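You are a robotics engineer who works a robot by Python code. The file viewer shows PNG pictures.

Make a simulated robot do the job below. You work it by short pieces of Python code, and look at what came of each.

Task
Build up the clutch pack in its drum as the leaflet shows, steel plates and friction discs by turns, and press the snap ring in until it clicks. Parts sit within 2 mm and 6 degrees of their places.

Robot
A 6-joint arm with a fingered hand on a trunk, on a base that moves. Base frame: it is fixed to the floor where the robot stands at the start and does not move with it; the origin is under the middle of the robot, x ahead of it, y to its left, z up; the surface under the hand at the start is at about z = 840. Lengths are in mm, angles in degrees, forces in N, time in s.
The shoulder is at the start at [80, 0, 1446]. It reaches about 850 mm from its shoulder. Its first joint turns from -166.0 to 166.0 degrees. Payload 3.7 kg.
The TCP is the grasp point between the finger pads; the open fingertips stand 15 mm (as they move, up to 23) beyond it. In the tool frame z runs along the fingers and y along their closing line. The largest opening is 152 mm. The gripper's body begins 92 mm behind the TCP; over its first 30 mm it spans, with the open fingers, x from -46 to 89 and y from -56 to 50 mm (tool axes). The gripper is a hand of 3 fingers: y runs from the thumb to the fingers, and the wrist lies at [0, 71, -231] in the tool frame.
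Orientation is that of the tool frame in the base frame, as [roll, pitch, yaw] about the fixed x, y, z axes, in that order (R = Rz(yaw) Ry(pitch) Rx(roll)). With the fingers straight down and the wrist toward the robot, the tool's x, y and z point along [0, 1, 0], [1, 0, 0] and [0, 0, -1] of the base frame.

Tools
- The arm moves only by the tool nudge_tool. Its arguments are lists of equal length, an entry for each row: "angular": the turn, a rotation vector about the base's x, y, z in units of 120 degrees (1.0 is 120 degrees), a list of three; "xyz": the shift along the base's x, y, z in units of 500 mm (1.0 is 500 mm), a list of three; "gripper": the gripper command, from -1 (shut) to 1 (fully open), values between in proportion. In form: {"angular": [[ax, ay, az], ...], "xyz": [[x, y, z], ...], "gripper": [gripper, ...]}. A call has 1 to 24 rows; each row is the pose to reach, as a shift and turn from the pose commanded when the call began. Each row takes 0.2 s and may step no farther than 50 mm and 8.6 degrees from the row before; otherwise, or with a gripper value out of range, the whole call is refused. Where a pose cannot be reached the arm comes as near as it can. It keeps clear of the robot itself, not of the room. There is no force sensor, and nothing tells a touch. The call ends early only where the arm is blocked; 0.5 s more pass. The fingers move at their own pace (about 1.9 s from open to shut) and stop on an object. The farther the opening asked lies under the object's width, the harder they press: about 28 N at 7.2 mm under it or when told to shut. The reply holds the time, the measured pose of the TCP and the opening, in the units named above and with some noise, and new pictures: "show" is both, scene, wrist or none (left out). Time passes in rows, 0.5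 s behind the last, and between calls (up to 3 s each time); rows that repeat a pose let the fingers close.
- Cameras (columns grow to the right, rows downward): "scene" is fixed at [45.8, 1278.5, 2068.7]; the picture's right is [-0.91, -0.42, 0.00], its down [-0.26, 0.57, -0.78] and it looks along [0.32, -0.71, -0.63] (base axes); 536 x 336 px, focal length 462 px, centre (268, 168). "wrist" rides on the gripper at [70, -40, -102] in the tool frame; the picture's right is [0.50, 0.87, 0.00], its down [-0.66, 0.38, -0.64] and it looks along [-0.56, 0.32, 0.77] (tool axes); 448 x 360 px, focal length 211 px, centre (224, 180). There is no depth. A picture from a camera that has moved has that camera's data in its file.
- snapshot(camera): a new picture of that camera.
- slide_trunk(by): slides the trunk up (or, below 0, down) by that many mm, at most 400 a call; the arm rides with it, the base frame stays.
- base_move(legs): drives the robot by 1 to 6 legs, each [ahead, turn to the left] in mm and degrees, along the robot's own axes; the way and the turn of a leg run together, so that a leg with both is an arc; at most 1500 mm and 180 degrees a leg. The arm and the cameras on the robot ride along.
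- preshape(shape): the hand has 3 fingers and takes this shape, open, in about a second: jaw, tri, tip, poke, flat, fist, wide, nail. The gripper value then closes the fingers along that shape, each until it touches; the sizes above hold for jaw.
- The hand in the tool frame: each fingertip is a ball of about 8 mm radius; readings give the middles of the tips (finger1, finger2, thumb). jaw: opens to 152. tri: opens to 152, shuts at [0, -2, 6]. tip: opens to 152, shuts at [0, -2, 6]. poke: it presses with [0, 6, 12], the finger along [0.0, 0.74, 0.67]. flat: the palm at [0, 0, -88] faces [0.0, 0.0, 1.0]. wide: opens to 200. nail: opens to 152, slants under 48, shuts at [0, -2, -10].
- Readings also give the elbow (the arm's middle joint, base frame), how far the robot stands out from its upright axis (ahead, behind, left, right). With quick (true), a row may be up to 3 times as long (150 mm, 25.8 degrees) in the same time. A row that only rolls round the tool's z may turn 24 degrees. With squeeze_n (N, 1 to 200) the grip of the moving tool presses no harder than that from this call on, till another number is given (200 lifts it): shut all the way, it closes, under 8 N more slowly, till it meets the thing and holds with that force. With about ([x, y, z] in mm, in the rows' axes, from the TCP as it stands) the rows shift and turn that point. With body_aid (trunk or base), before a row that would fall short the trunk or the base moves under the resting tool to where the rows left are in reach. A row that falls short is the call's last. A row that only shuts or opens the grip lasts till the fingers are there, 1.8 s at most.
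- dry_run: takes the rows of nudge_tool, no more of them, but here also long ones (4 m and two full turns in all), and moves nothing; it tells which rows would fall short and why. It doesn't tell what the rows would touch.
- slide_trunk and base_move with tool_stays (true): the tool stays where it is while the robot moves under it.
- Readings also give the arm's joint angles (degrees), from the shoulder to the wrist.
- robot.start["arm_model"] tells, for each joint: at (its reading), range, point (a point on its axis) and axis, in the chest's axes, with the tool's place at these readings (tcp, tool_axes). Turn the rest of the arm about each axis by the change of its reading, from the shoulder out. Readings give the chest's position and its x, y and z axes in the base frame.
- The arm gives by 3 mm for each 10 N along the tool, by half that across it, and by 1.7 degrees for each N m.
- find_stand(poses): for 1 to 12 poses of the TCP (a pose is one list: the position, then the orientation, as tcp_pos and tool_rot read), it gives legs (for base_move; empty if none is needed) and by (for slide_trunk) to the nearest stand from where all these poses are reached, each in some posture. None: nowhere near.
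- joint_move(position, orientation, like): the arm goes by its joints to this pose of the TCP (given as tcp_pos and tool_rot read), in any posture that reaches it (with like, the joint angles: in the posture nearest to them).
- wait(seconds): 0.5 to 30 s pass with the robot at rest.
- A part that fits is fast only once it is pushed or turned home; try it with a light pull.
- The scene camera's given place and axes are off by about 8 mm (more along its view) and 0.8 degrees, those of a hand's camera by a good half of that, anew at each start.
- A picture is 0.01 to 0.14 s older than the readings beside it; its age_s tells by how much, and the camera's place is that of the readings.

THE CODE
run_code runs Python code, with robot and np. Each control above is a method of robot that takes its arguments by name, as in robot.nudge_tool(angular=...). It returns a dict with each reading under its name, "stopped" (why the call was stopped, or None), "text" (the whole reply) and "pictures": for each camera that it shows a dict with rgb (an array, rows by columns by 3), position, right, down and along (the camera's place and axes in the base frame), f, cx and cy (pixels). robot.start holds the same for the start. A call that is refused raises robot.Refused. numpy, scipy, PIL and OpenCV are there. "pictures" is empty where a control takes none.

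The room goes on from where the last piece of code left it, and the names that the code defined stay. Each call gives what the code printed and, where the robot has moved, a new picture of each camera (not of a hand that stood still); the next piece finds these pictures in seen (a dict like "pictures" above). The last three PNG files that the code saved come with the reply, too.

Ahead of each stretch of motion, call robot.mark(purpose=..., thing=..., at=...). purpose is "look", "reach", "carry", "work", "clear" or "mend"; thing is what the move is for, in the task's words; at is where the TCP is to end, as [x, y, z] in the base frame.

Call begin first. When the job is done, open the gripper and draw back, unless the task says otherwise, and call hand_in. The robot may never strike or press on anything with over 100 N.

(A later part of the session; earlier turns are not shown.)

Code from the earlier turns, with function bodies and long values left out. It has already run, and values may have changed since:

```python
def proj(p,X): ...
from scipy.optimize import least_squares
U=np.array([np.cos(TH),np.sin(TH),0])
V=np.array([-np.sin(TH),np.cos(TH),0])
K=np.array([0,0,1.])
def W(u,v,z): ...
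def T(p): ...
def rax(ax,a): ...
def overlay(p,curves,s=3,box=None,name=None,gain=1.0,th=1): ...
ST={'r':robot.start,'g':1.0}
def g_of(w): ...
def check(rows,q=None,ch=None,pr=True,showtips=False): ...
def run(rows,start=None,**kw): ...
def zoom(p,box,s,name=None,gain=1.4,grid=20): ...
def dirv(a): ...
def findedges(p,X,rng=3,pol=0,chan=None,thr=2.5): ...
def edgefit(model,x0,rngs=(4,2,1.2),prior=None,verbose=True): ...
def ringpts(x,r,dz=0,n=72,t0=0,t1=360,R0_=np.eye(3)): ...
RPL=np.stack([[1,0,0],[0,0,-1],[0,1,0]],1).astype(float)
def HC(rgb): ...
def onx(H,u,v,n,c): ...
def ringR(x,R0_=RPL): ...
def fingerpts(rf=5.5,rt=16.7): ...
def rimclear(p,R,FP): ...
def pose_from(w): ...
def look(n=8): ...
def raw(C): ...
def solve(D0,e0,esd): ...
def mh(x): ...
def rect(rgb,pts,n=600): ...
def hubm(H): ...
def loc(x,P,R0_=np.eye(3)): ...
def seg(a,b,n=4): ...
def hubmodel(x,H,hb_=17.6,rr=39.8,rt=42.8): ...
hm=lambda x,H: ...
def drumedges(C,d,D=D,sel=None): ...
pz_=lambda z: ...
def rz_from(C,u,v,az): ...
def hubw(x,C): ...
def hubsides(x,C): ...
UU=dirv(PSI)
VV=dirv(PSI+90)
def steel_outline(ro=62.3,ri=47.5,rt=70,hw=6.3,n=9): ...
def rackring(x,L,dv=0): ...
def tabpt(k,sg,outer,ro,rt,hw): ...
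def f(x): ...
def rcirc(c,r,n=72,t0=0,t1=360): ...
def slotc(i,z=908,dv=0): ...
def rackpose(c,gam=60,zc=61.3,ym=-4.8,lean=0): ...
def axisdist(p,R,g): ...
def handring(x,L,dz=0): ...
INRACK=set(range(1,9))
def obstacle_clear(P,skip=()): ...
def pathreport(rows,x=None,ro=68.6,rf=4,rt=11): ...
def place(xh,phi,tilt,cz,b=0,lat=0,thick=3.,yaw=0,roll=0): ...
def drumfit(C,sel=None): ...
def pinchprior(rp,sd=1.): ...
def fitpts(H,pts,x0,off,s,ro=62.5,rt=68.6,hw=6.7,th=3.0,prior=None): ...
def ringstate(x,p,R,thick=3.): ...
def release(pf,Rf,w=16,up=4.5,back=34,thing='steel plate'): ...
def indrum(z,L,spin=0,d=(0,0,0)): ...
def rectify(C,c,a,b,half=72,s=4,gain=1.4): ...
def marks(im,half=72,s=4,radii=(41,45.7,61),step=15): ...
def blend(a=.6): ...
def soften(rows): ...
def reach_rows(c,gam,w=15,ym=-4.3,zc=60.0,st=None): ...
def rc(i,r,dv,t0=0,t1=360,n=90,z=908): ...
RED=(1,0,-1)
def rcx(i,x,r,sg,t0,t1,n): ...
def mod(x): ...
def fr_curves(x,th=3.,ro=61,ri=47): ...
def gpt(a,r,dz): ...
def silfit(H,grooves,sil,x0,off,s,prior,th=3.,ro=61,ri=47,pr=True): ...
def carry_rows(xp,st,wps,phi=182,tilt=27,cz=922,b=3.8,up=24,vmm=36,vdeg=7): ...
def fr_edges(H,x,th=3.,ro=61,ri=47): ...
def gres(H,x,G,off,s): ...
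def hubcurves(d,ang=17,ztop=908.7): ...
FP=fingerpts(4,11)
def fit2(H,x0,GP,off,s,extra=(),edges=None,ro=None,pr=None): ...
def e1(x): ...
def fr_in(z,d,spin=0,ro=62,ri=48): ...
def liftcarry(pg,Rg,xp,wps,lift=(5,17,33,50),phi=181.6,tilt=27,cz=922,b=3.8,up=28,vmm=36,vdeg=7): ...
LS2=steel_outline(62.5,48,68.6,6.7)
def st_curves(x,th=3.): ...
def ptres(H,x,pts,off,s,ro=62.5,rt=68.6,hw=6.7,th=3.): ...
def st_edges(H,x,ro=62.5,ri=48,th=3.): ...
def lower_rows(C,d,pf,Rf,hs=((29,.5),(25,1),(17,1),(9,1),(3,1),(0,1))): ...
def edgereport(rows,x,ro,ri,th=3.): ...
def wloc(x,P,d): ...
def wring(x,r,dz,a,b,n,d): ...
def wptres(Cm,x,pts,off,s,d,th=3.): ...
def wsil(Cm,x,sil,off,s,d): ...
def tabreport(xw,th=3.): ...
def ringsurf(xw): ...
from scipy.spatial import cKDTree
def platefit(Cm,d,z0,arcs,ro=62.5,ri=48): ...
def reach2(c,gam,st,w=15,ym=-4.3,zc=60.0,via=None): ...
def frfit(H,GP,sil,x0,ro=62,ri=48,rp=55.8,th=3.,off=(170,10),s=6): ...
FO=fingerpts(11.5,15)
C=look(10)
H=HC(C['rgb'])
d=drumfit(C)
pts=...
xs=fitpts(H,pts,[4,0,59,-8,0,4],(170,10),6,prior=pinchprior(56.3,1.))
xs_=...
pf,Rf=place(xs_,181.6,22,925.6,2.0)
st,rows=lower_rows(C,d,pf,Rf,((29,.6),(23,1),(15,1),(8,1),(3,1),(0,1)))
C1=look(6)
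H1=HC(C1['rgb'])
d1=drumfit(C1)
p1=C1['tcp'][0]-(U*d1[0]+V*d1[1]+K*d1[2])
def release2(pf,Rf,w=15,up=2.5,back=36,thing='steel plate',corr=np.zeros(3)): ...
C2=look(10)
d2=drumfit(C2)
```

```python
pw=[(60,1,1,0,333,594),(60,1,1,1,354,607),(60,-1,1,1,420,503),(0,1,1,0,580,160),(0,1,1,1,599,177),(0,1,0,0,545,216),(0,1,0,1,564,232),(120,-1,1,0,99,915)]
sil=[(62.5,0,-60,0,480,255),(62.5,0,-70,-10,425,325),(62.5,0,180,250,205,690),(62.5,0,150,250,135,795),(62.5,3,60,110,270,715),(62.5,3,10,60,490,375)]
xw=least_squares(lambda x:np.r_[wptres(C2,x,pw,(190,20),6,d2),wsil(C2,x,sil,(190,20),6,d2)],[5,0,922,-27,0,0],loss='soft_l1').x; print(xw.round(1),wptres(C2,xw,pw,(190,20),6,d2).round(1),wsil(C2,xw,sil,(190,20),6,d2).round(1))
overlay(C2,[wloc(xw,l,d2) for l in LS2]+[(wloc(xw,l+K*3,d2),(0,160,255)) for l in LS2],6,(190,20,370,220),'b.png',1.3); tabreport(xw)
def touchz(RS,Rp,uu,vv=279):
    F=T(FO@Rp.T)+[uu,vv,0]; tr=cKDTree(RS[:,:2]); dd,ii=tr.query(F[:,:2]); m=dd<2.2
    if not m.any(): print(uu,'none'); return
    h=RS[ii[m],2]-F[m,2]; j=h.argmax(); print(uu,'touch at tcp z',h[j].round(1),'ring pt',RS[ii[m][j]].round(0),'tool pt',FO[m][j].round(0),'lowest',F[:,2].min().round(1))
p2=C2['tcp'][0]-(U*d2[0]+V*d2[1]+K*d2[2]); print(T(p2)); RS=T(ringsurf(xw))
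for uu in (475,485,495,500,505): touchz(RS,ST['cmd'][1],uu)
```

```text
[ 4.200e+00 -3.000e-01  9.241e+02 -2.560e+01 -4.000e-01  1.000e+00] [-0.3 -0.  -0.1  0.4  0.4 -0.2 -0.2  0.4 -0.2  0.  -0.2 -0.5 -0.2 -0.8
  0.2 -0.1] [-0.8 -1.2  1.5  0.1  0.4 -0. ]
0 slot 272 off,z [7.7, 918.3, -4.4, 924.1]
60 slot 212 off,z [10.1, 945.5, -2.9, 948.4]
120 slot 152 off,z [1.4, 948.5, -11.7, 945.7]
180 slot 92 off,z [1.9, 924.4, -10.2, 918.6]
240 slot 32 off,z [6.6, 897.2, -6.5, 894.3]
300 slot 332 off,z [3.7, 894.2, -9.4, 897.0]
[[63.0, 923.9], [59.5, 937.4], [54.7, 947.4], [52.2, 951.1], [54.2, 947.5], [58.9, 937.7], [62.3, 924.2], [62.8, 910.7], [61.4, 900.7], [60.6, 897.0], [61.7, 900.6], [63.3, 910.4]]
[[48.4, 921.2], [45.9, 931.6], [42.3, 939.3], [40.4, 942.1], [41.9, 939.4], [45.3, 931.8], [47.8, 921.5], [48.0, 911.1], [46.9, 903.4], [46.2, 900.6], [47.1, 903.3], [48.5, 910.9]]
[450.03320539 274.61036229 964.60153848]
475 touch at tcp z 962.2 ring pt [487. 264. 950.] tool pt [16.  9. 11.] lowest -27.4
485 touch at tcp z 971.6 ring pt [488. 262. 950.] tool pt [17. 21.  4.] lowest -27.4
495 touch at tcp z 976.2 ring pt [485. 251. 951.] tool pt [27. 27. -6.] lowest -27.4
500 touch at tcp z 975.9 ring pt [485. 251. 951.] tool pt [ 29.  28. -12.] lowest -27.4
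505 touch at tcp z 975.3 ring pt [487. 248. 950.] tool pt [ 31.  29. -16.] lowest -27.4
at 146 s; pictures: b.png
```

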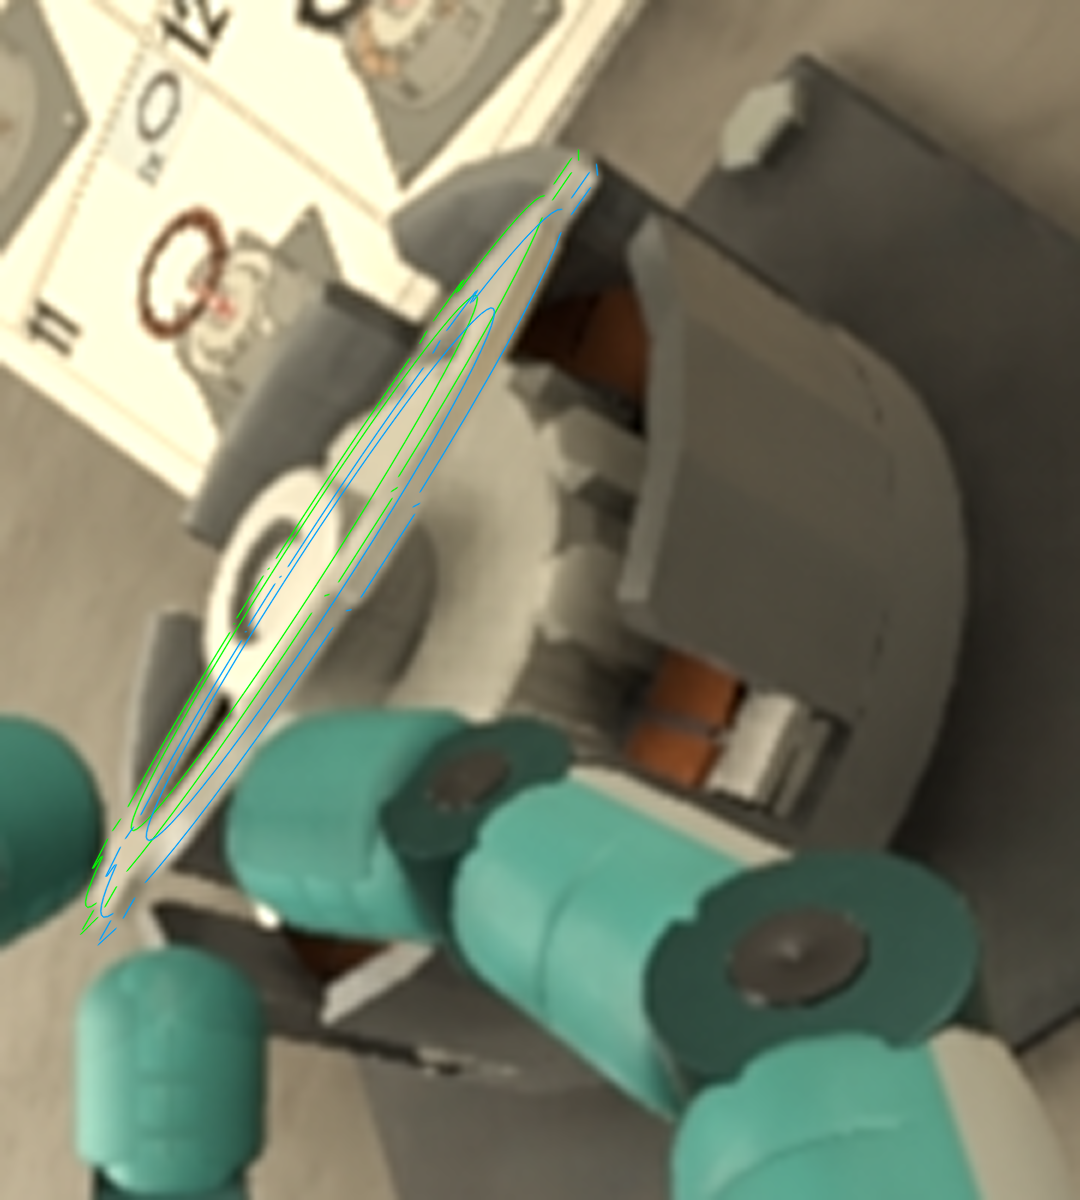

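```python
g=ST['g']; Rc=ST['cmd'][1]; ax=np.cross(K,dirv(1.6)); Rp=rax(ax,8)@Rc
for uu in (485,495,500): touchz(RS,Rp,uu)
robot.mark(purpose='mend',thing='steel plate',at=W(490,279,957).tolist())
r=run([(W(*p),rax(ax,a)@Rc,g) for p,a in (((464,276,978),4),((488,279,981),8),((498,279,975),8),((496,279,967),8),((493,279,961),8),((490,279,957),8))],start=(p2,Rc))
C2=look(8); d2=drumfit(C2); print(d2.round(2)); zoom(C2,(180,0,420,240),5,'a.png',1.3,0)
overlay(C2,[(l,(255,0,255)) for l in indrum(892.5,LS2,30,d2)],6,(190,40,380,235),'b.png',1.3);
```

```text
485 touch at tcp z 970.9 ring pt [487. 267. 950.] tool pt [13. 18.  8.] lowest -23.5
495 touch at tcp z 971.9 ring pt [489. 258. 949.] tool pt [21. 23. -0.] lowest -23.5
500 touch at tcp z 973.8 ring pt [485. 251. 951.] tool pt [26. 26. -7.] lowest -23.5
t 147.4 stopped None uvz [490.5 277.5 955.4] rot [-111.4, 2.2, -106.6] w 15.8 q [41.8, -0.7, 0.0, 86.0, -128.0, -38.4, -53.7] chest [3.6, 4.9, 1372.7]
[-1.11 -0.91 -0.42]
at 147 s; pictures: scene, wrist, a.png, b.png
```

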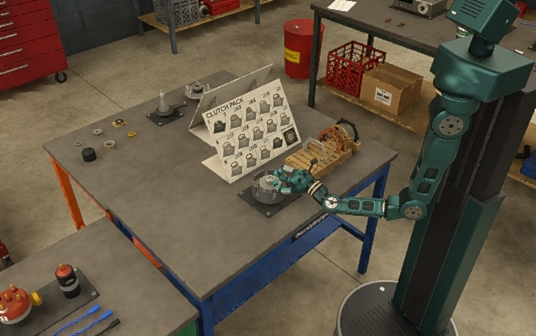

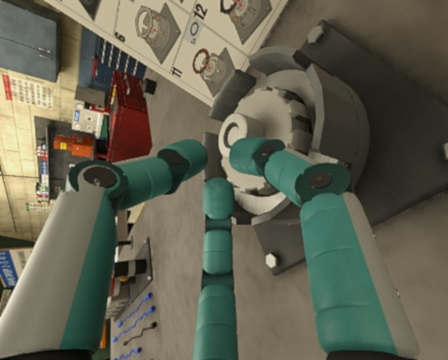

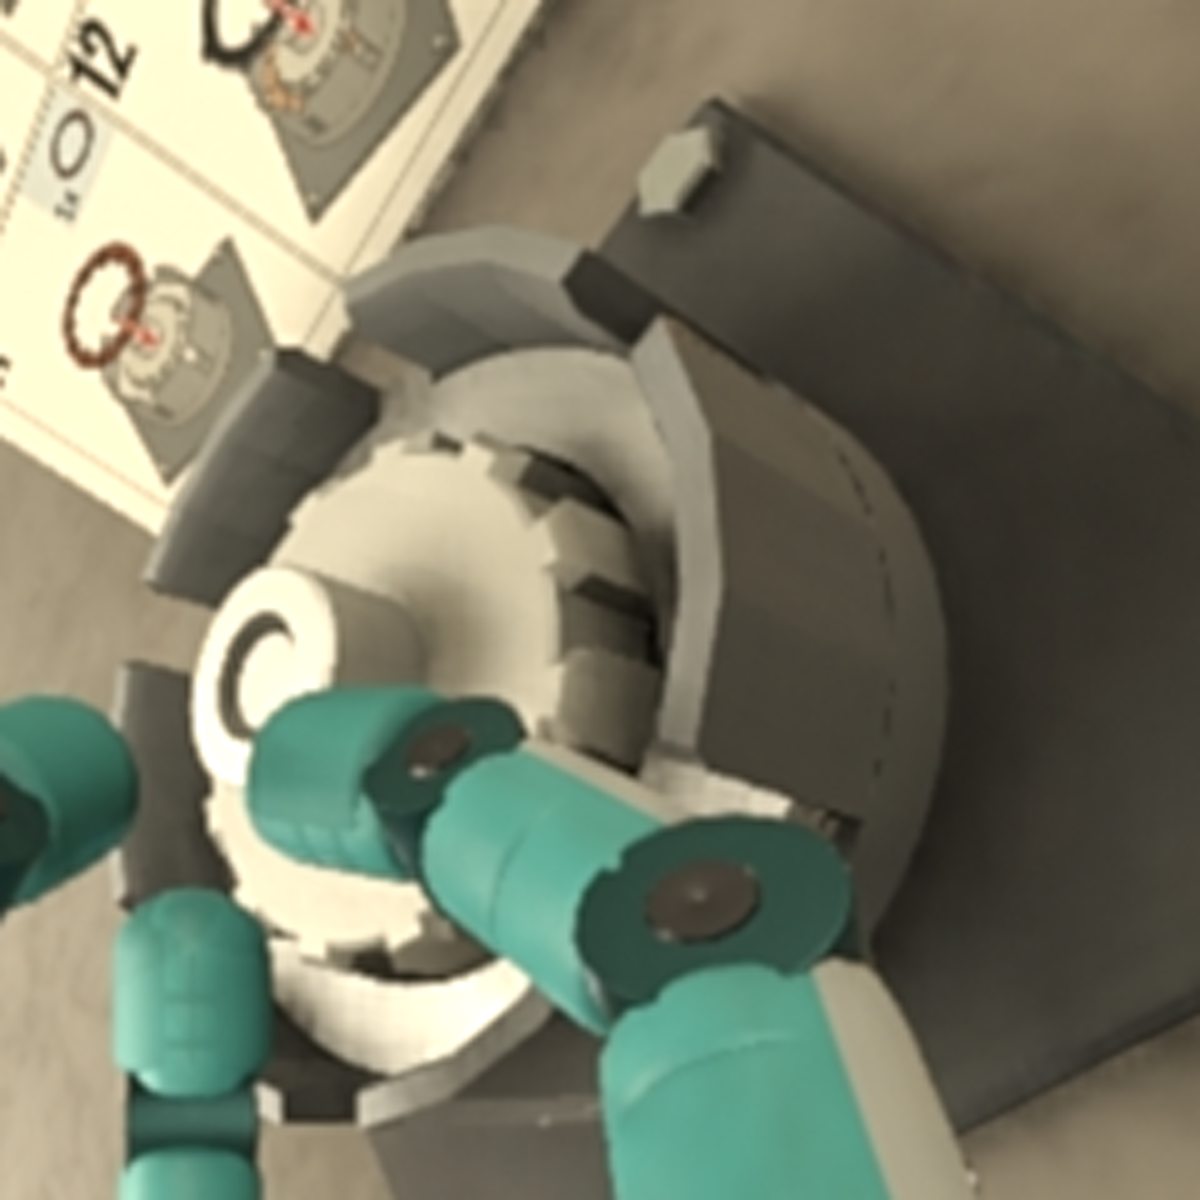

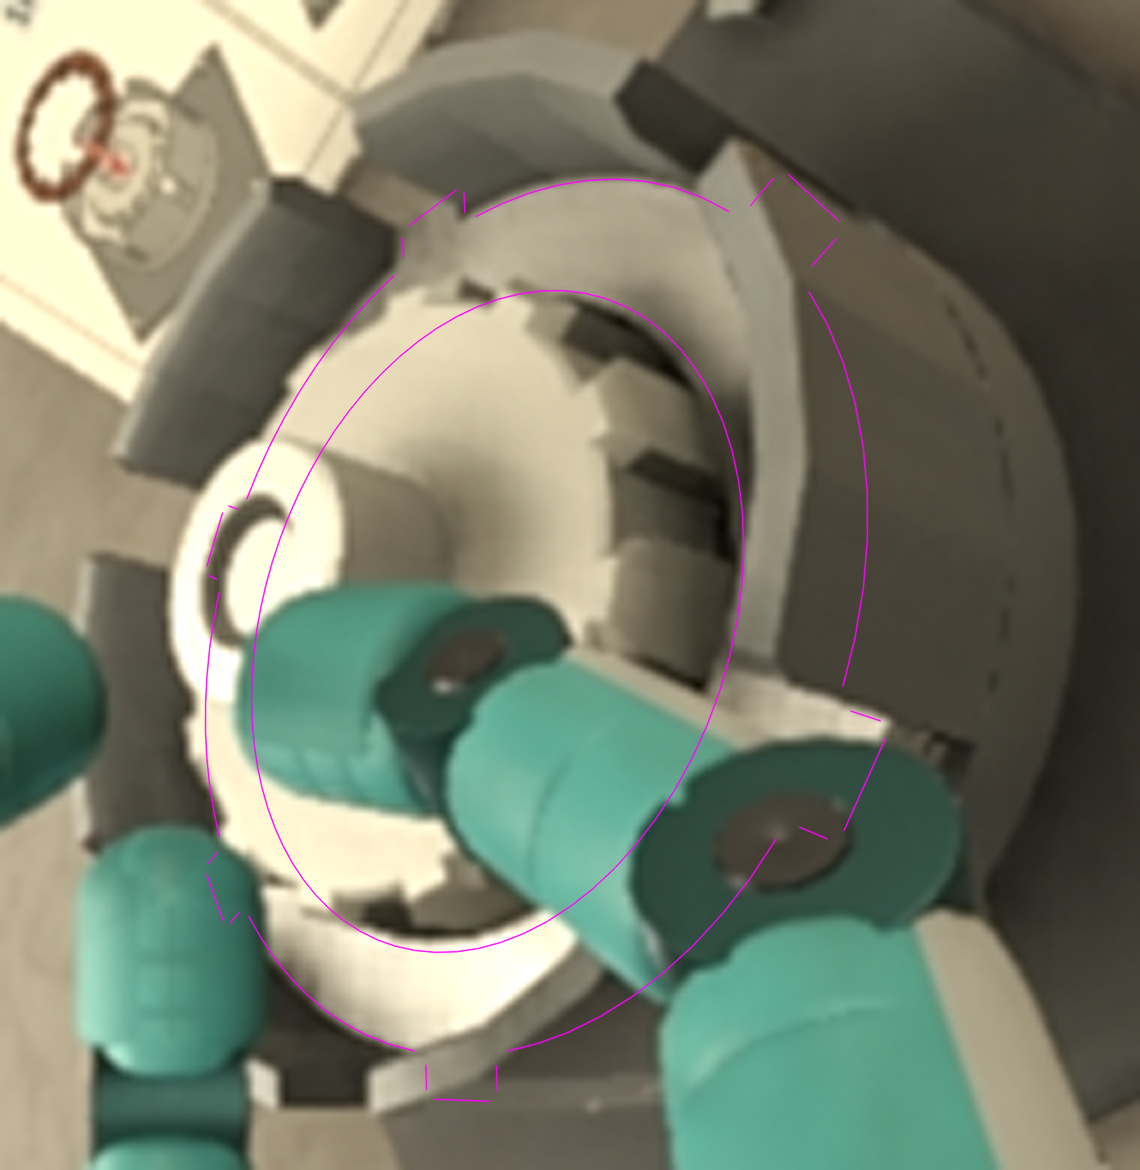

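```python
st=blend(); pg,Rg,rows=reach2(slotc(6),67.5,st,zc=60.3,via=((470,255,968),.08))
print([round(min(obstacle_clear(p+FO@R.T,skip=(6,)).values())) for p,R,g in rows]); o=check(rows,pr=False); print(max(e for q,e in o),o[-1][0].round(0),np.abs(np.diff([q for q,e in o],axis=0)).max(0).round(0))
robot.mark(purpose='reach',thing='friction disc',at=pg.tolist()); r=run(rows,start=st)
C=look(8); print(T(C['tcp'][0]),T(rows[-1][0]))
def frrack(ii):
    cv=[]
    for i in ii:
        for dv in (-1.5,1.5): cv.append((rc(i,62,dv),(0,255,0)))
        for a in np.arange(-7.5,120,30):
            c=slotc(i); e=-UU*np.cos(np.radians(a))+K*np.sin(np.radians(a))
            cv.append((seg(c+e*62-VV*2,c+e*62+VV*2,2),(0,255,255)))
    return cv
overlay(C,frrack((6,7,8)),5,(0,0,290,200),'a.png',1.3); zoom(C,(0,0,290,200),5,'b.png',1.3,0);
```

```text
[25, 33, 43, 57, 72, 65, 64, 49, 38, 37, 48, 32, 18, 13]
1.3775438250029347e-11 [ 99.  -5. 103. -38. -31. -65.] [ 9.  3.  4. 16.  4. 10.]
t 150.6 stopped None uvz [482.8 -78.2 940.4] rot [179.3, 67.7, 158.9] w 16.4 q [99.5, -5.3, 0.0, 102.4, -37.3, -30.4, -65.6] chest [3.8, 4.9, 1372.8]
[482.75648284 -78.46288447 940.65728535] [481.40019141 -78.45452699 939.49484648]
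at 151 s; pictures: scene, wrist, a.png, b.png
```

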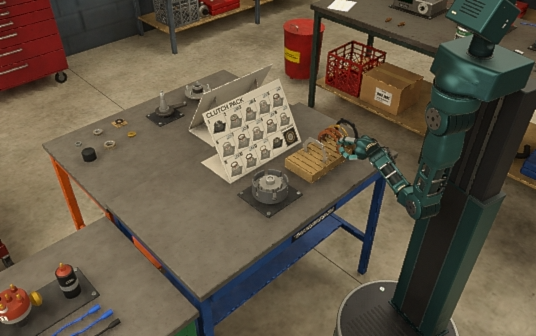

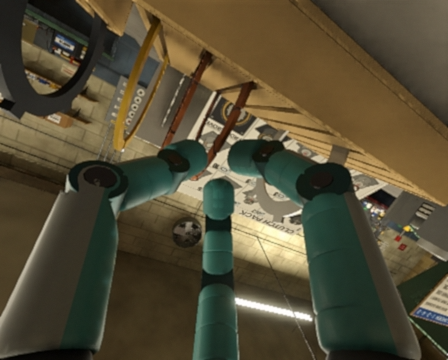

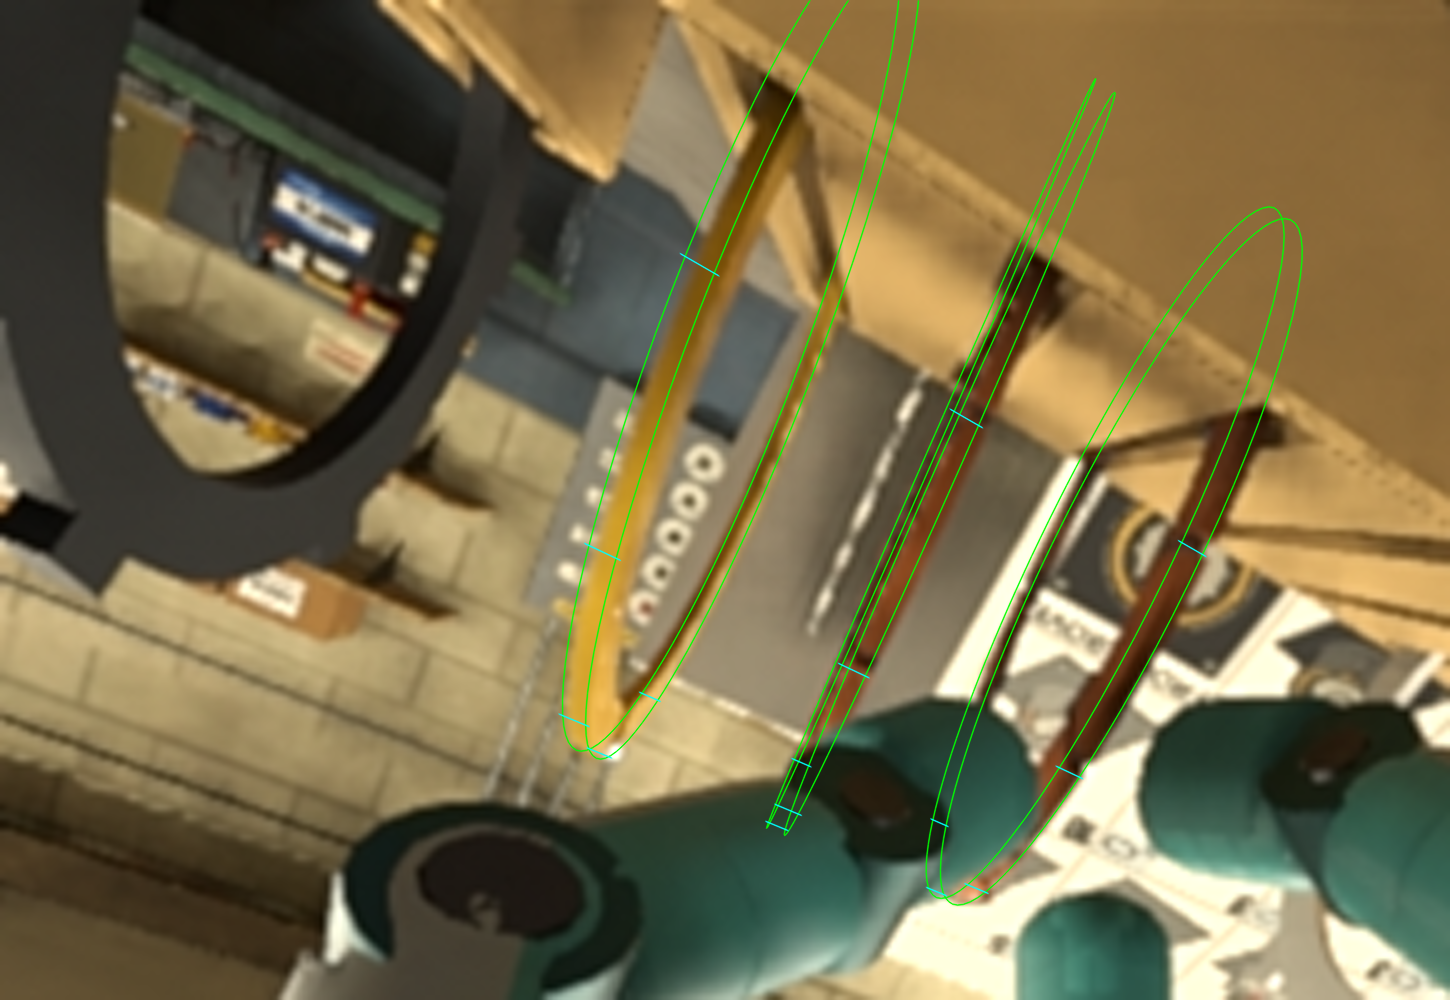

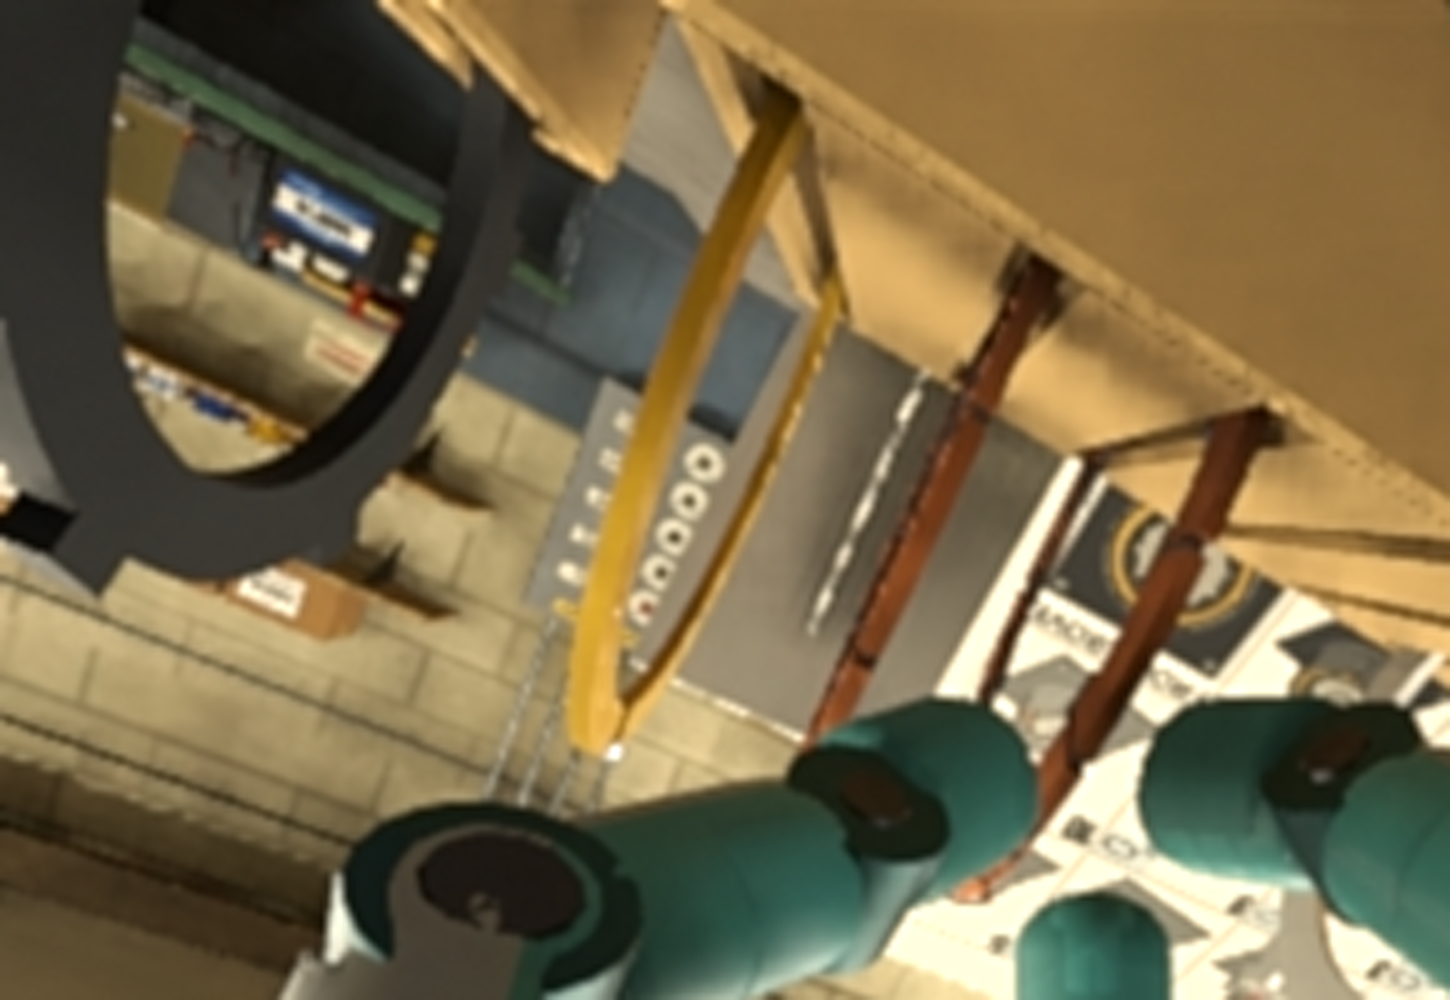

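```python
Cblack=C; INRACK.discard(6)
xfp=np.array([4.5,-3,59.5,-4,1,4])
pf,Rf,rows2=liftcarry(pg,Rg,xfp,[((494,-70,1036),.08),((484,-42,1060),.35),((480,40,1054),.68),((484,205,1008),.95)],lift=(5,17,35,58),phi=182,tilt=24,cz=923.5,b=4,up=30)
pathreport(rows2,xfp,ro=62)
print([round(obstacle_clear(p+ringpts([12,0,58,-8,0,12],62,1.5,R0_=RPL)@R.T)['rings']) for p,R,g in rows2])
print([round(obstacle_clear(p+ringpts([10,1,58,-9,0,10],62,1.5,R0_=RPL)@R.T)['drum']) for p,R,g in rows2])
```

```text
[502. -78. 936.] [ 98.  -2.  99. -41. -31. -62.] 0.0  ring {'rings': 26, 'box': 0, 'drum': 287} fingers {'rings': 0, 'box': 23, 'drum': 267}
[502. -78. 948.] [ 98.  -2. 101. -38. -33. -65.] 0.0  ring {'rings': 27, 'box': 0, 'drum': 287} fingers {'rings': 5, 'box': 35, 'drum': 267}
[502. -78. 966.] [ 98.  -2. 105. -35. -36. -69.] 0.0  ring {'rings': 27, 'box': 0, 'drum': 287} fingers {'rings': 13, 'box': 53, 'drum': 268}
[502. -78. 989.] [ 98.  -2. 109. -31. -40. -74.] 0.0  ring {'rings': 27, 'box': 16, 'drum': 287} fingers {'rings': 27, 'box': 76, 'drum': 271}
[ 498.  -75. 1015.] [ 98.  -2. 114. -30. -42. -79.] 0.0  ring {'rings': 28, 'box': 42, 'drum': 287} fingers {'rings': 49, 'box': 102, 'drum': 277}
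[ 493.  -68. 1039.] [ 97.  -2. 119. -29. -42. -85.] 0.0  ring {'rings': 29, 'box': 68, 'drum': 286} fingers {'rings': 75, 'box': 126, 'drum': 281}
[ 491.  -61. 1050.] [ 97.  -4. 120. -29. -38. -89.] 0.0  ring {'rings': 30, 'box': 80, 'drum': 284} fingers {'rings': 88, 'box': 136, 'drum': 282}
[ 488.  -53. 1057.] [ 96.  -5. 121. -30. -33. -94.] 0.0  ring {'rings': 32, 'box': 90, 'drum': 279} fingers {'rings': 91, 'box': 142, 'drum': 281}
[ 485.  -44. 1060.] [ 96.  -6. 122. -30. -27. -98.] 0.0  ring {'rings': 37, 'box': 96, 'drum': 269} fingers {'rings': 91, 'box': 145, 'drum': 273}
[ 482.  -32. 1060.] [  95.   -8.  121.  -32.  -22. -101.] 0.0  ring {'rings': 45, 'box': 100, 'drum': 254} fingers {'rings': 88, 'box': 146, 'drum': 261}
[ 481.  -14. 1059.] [  93.   -9.  121.  -38.  -16. -101.] 0.0  ring {'rings': 41, 'box': 103, 'drum': 234} fingers {'rings': 83, 'box': 145, 'drum': 245}
[ 480.    6. 1057.] [ 90. -11. 120. -49. -12. -96.] 0.0  ring {'rings': 30, 'box': 107, 'drum': 212} fingers {'rings': 80, 'box': 144, 'drum': 226}
[ 480.   30. 1055.] [ 86. -12. 119. -67.  -9. -83.] 0.0  ring {'rings': 21, 'box': 110, 'drum': 187} fingers {'rings': 79, 'box': 142, 'drum': 206}
[ 480.   55. 1052.] [ 82. -12. 119. -90.  -9. -66.] 0.0  ring {'rings': 19, 'box': 111, 'drum': 162} fingers {'rings': 82, 'box': 140, 'drum': 185}
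[ 480.   88. 1045.] [  75.  -13.  117. -106.  -13.  -55.] 0.0  ring {'rings': 30, 'box': 107, 'drum': 133} fingers {'rings': 92, 'box': 133, 'drum': 158}
[ 482.  124. 1035.] [  68.  -12.  114. -115.  -18.  -52.] 0.0  ring {'rings': 58, 'box': 101, 'drum': 102} fingers {'rings': 109, 'box': 124, 'drum': 128}
[ 483.  162. 1023.] [  60.  -11.  110. -120.  -23.  -52.] 0.0  ring {'rings': 92, 'box': 94, 'drum': 75} fingers {'rings': 132, 'box': 118, 'drum': 100}
[ 484.  198. 1011.] [  54.   -9.  105. -123.  -26.  -54.] 0.0  ring {'rings': 127, 'box': 96, 'drum': 53} fingers {'rings': 157, 'box': 119, 'drum': 77}
[484. 231. 997.] [  48.   -6.  100. -124.  -31.  -56.] 0.0  ring {'rings': 159, 'box': 104, 'drum': 35} fingers {'rings': 182, 'box': 126, 'drum': 61}
[485. 263. 981.] [  43.   -3.   93. -126.  -37.  -56.] 0.0  ring {'rings': 192, 'box': 117, 'drum': 19} fingers {'rings': 209, 'box': 137, 'drum': 41}
[485. 275. 975.] [  41.   -2.   90. -126.  -39.  -56.] 0.0  ring {'rings': 204, 'box': 124, 'drum': 13} fingers {'rings': 219, 'box': 143, 'drum': 35}
[485. 279. 973.] [  41.   -2.   89. -126.  -39.  -56.] 0.0  ring {'rings': 207, 'box': 126, 'drum': 11} fingers {'rings': 223, 'box': 145, 'drum': 33}
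[25, 26, 28, 29, 30, 32, 32, 33, 36, 42, 34, 22, 13, 10, 22, 51, 85, 119, 152, 184, 196, 200]
[278, 278, 278, 278, 277, 276, 274, 270, 261, 247, 229, 207, 183, 159, 129, 97, 68, 45, 27, 11, 4, 2]
at 151 s; pictures: none, as the robot has not moved
```

```python
pf,Rf,rows2=liftcarry(pg,Rg,xfp,[((496,-70,1040),.06),((488,-35,1068),.28),((483,55,1060),.58),((484,205,1010),.92)],lift=(5,17,35,58),phi=182,tilt=24,cz=923.5,b=4,up=30)
o=check(rows2,pr=False); Q=np.array([q for q,e in o]); print(Q[:,5].round(0),np.abs(np.diff(Q,axis=0)).max(0).round(0))
cl=[round(obstacle_clear(p+ringpts([12,0,58,-8,0,12],62,1.5,R0_=RPL)@R.T)['rings']) for p,R,g in rows2]; print(cl)
assert min(cl)>=7
st=blend(.7); st=(st[0]-VV*.4+K*.6,st[1]); zv=Rg[:,2]; g=g_of(15)
robot.mark(purpose='reach',thing='friction disc',at=pg.tolist())
r=run([(pg-zv*d_,Rg,g) for d_ in (13,5,0)]+[(pg,Rg,-1)]*2,start=st)
if 2.5<r['gripper_width']<6.5:
    robot.mark(purpose='carry',thing='friction disc',at=pf.tolist()); r=run(rows2,start=ST['cmd'])
C=look(10); H=HC(C['rgb']); d=drumfit(C); print(d.round(2))
overlay(H,fr_curves(xfp,ro=62,ri=48),6,(170,10,330,220),'b.png',1.3); zoom(C,(170,10,330,220),6,'a.png',1.3,0);
```

```text
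[-62. -65. -69. -74. -79. -84. -89. -92. -93. -91. -86. -79. -70. -63.
 -58. -56. -57. -56. -56. -56.] [ 7.  3.  7. 15.  5.  8.]
[25, 26, 28, 29, 31, 35, 39, 47, 42, 27, 13, 9, 23, 50, 82, 117, 150, 184, 196, 200]
t 152.7 stopped None uvz [502.2 -78.6 929.3] rot [179.8, 67.4, 159.2] w 3.8 q [97.8, -2.1, 0.0, 97.0, -42.3, -30.0, -60.4] chest [3.9, 5.0, 1372.8]
t 157.2 stopped None uvz [486.1 279.  970.3] rot [-109.6, 2.5, -106.8] w 3.4 q [40.9, -1.7, 0.0, 88.7, -127.7, -39.3, -54.8] chest [3.8, 4.9, 1372.8]
[ 0.81 -0.69 -0.52]
at 157 s; pictures: scene, wrist, b.png, a.png
```

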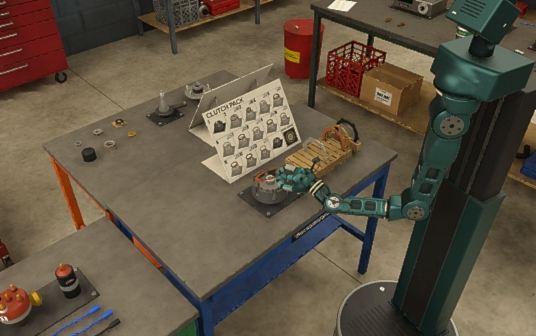

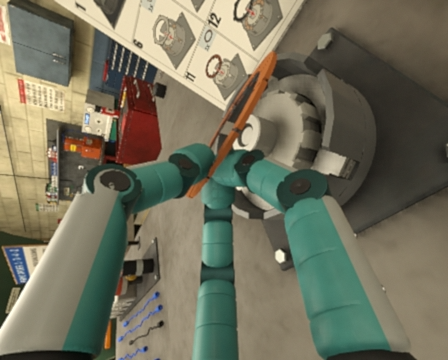

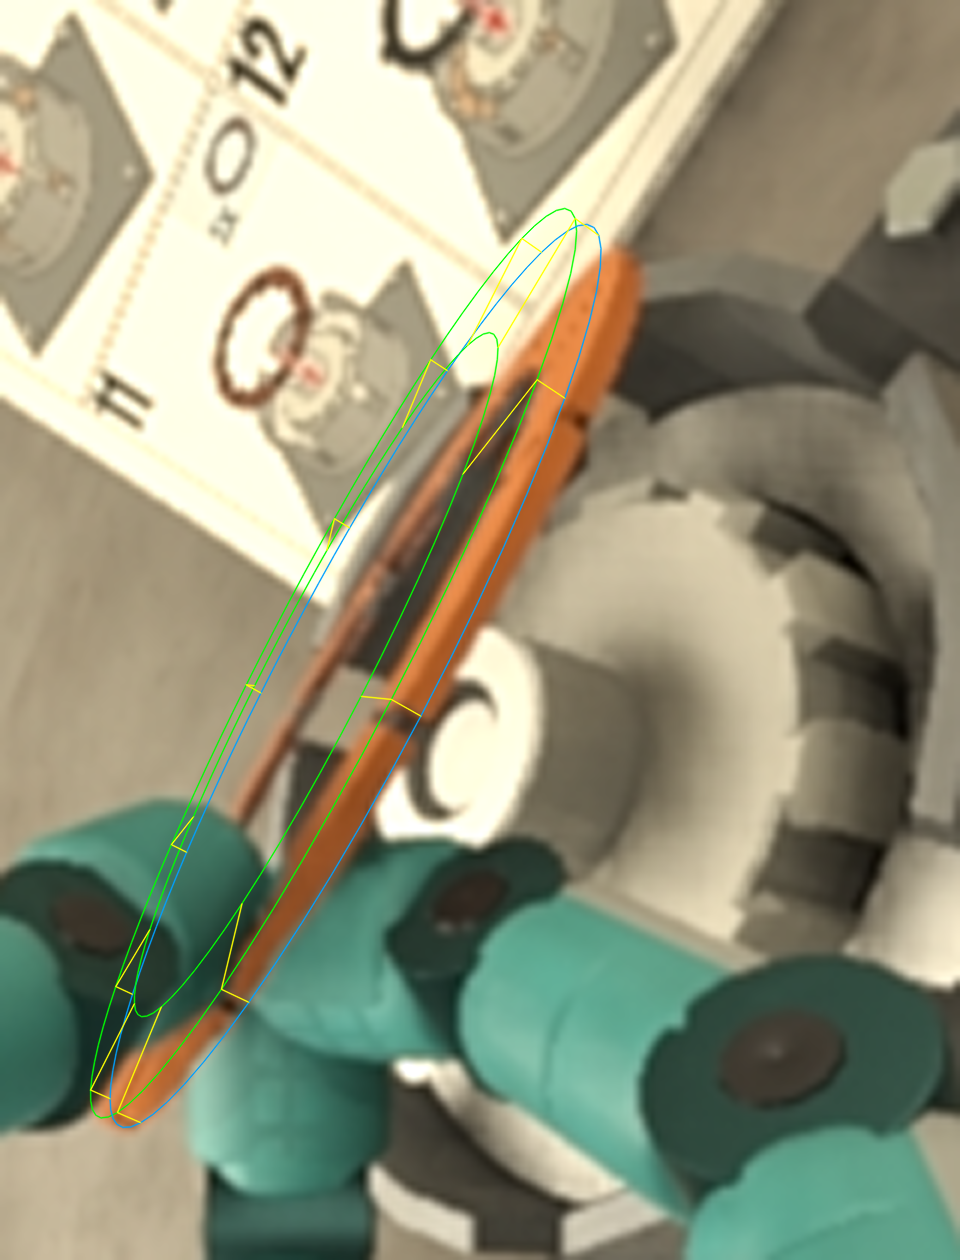

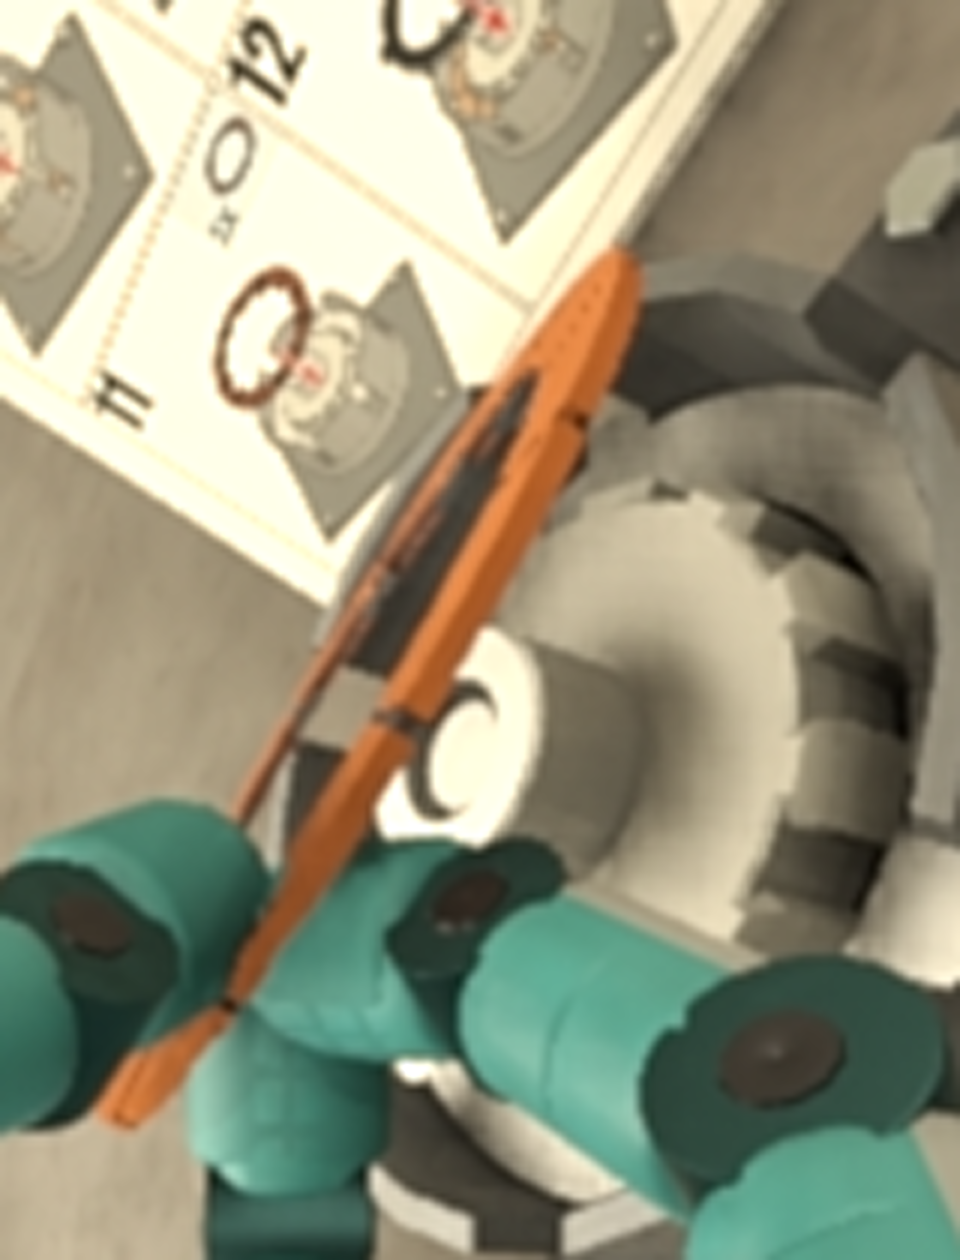

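```python
GP=[(90,None,1.5,228,1005),(60,None,1.5,404,723),(30,None,1.5,574,420),(0,None,1.2,630,258)]
sil=[(1,0,-60,30,610,247),(1,0,-90,0,520,350),(1,0,-120,-30,385,550),(1,0,-130,-60,290,715),(1,3,0,60,640,300),(1,3,20,70,515,580),(1,3,90,170,130,1128)]
xf=frfit(H,GP,sil,[3,0,60,-8,0,3],ro=62,ri=48)
overlay(H,fr_curves(xf,ro=62,ri=48),6,(170,10,330,220),'b.png',1.3)
ringstate(xf,C['tcp'][0]-(U*d[0]+V*d[1]+K*d[2]),C['tcp'][1])
pf,Rf=place(xf,182,25.5,922.5,4.3); st,rows=lower_rows(C,d,pf,Rf,((27,.6),(23,1),(16,1),(8,1),(3,1),(0,1))); edgereport(rows,xf,62,43,2.3)
overlay(C,hubcurves(d),7,(230,40,400,220),'a.png',1.3);
```

```text
fit [ 4.14  1.36 58.9  -8.71 -0.64  4.79] sd [0.11 0.1  0.31 0.05 0.09 0.23] n [41, 31, 5, 26, 9] mad 0.2
[-0.9 -0.6  0.4  0.3  0.2  0.  -0.1  1.2]
centre [  2.1   1.1 948.4] tilt 28.5 toward -1.1 y az 181.4
h0 28.7 dxy [-1.1  1.7  0. ] turn 3.4
[485.7 278.5 969.2] outer max r below rim None inner min r below hub top None finger 29.4
[486.2 277.8 965.2] outer max r below rim 61.0 inner min r below hub top None finger 25.3
[486.2 277.8 958.2] outer max r below rim 62.2 inner min r below hub top None finger 18.3
[486.2 277.8 950.2] outer max r below rim 63.0 inner min r below hub top None finger 10.3
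[486.2 277.8 945.2] outer max r below rim 63.0 inner min r below hub top 42.8 finger 5.3
[486.2 277.8 942.2] outer max r below rim 63.0 inner min r below hub top 42.8 finger 2.3
at 157 s; pictures: b.png, a.png
```

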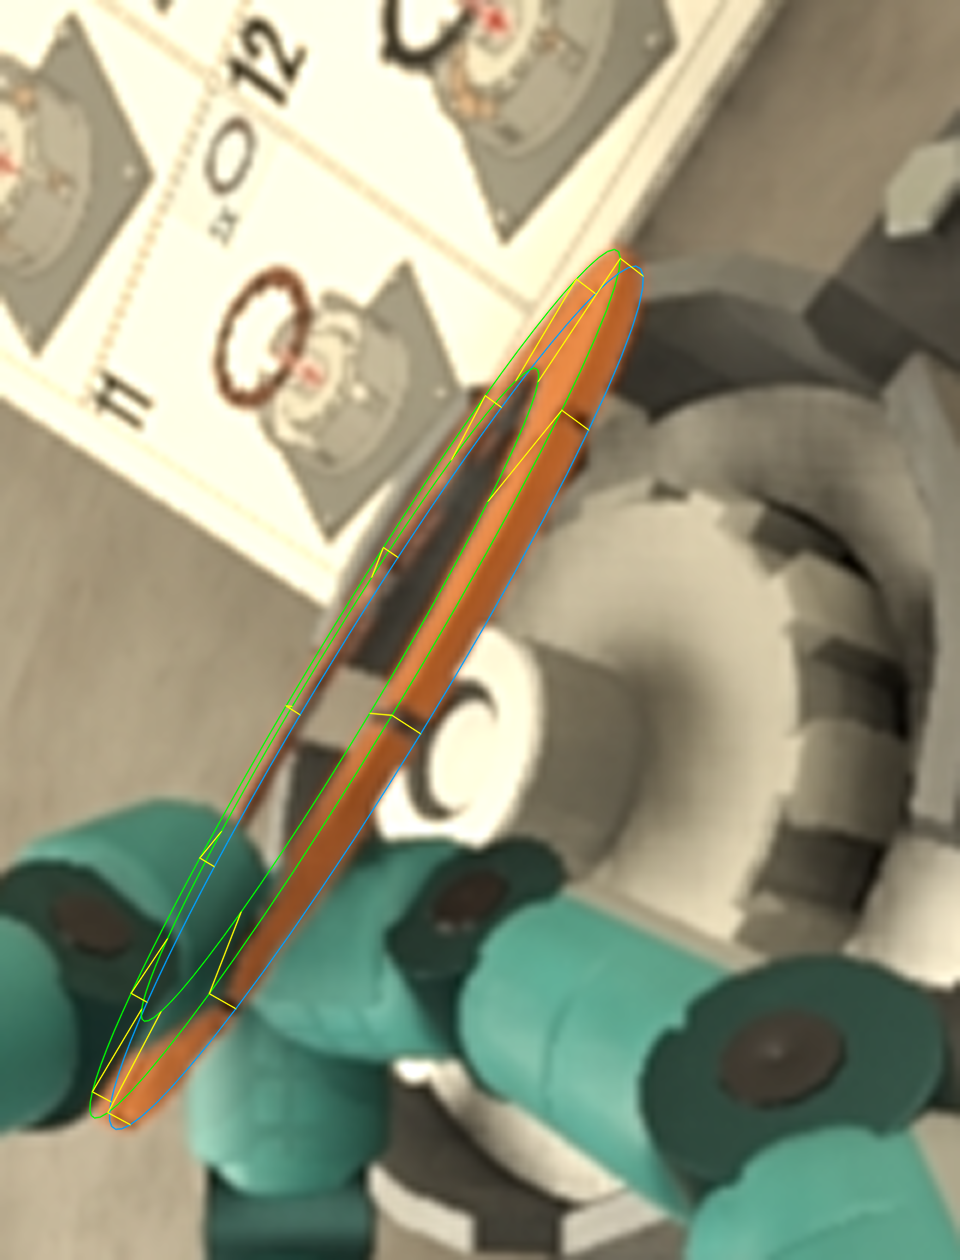

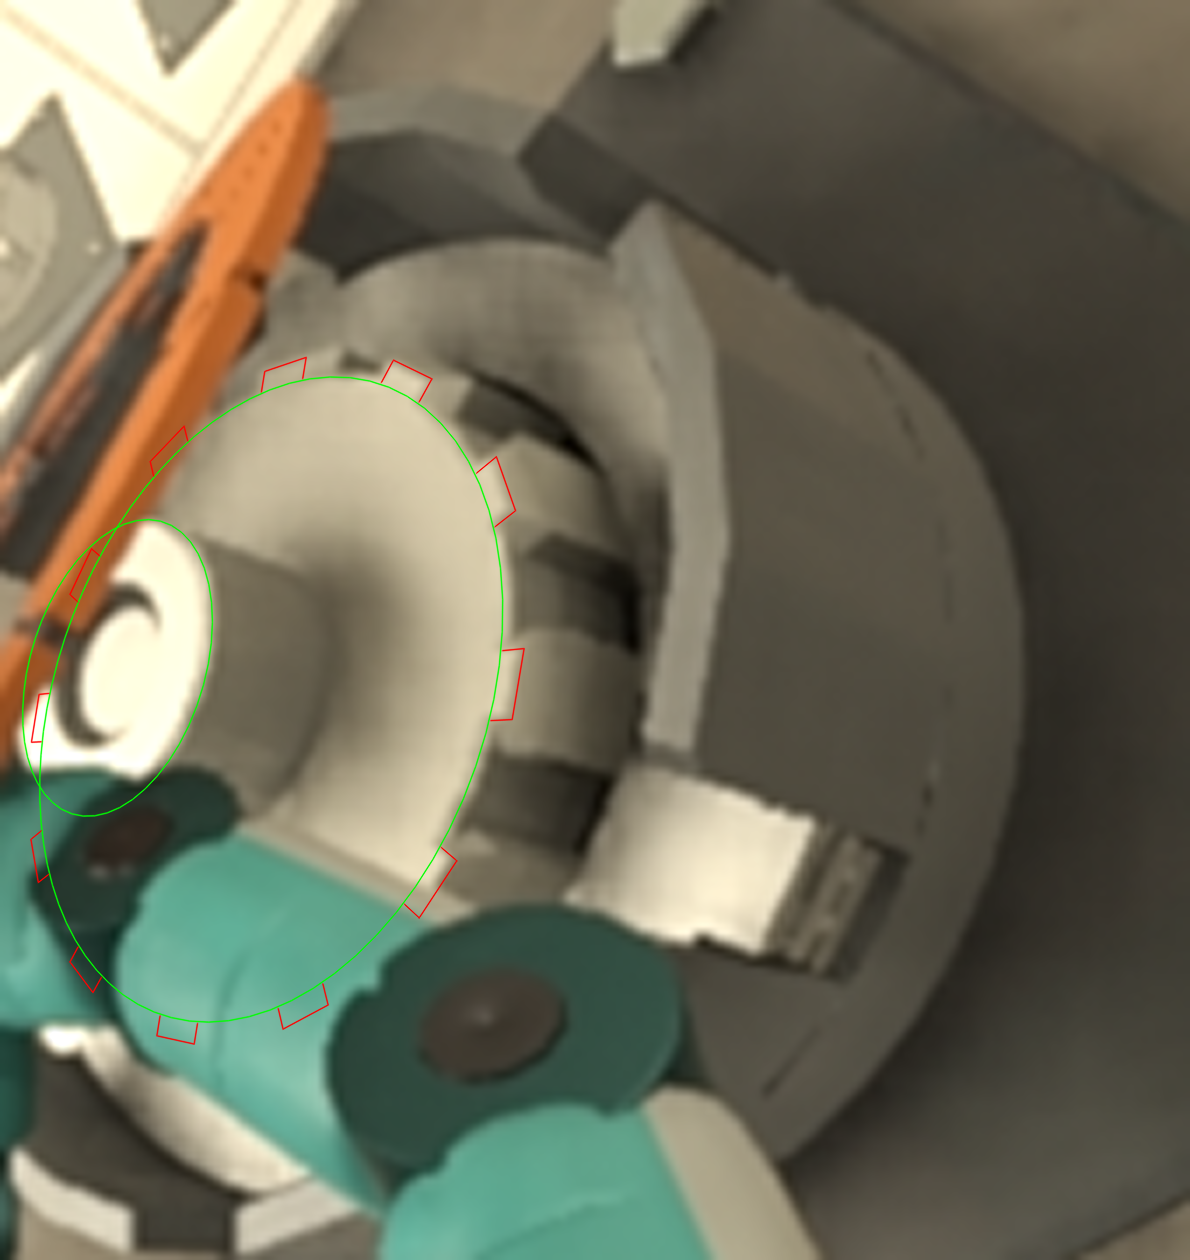

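```python
def unchanged(H0,H1,x,ro,ri,chan):
    P=lambda x,r,dz,a,b,n: ringpts(x,r,dz,n,a,b,R0_=RPL)
    o=[]
    for Hh in (H0,H1):
        X=P(x,ro,3,8,50,25); ok,e,n=findedges(Hh,X,4,0,chan); o.append(np.median(((e-proj(Hh,X))*n).sum(1)[ok]))
    return o
robot.mark(purpose='carry',thing='friction disc',at=pf.tolist()); r=run(rows,start=st)
C1=look(6); H1=HC(C1['rgb']); d1=drumfit(C1); p1=C1['tcp'][0]-(U*d1[0]+V*d1[1]+K*d1[2]); print(d1.round(2),T(p1-pf).round(1)); ringstate(xf,p1,C1['tcp'][1])
u_=unchanged(H,H1,xf,62,48,RED); print(u_)
overlay(H1,fr_curves(xf,ro=62,ri=48),5,(170,10,370,220),'c.png',1.3)
if abs(u_[1]-u_[0])<1.2 and np.linalg.norm(p1-pf)<2.2:
    r=release(pf,Rf,thing='friction disc')
    C2=look(10); d2=drumfit(C2); print(d2.round(2)); zoom(C2,(190,20,370,220),6,'a.png',1.3,0)
    overlay(C2,fr_in(896,d2)+[(l,(255,0,255)) for l in indrum(892.5,LS2,30,d2)],8,(240,35,360,165),'b.png',1.5)
```

```text
t 159.5 stopped None uvz [485.1 277.3 942.6] rot [-107.0, 1.1, -105.5] w 3.4 q [41.9, -0.5, 0.0, 78.5, -140.2, -45.4, -41.6] chest [4.3, 4.8, 1372.7]
[-0.55 -0.55 -0.49] [-0.9  0.3 -0.2]
centre [3.300e+00 4.000e-01 9.219e+02] tilt 25.9 toward 2.2 y az 182.0
[np.float64(0.0), np.float64(-1.8749999983750845)]
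at 159 s; pictures: scene, wrist, c.png
```

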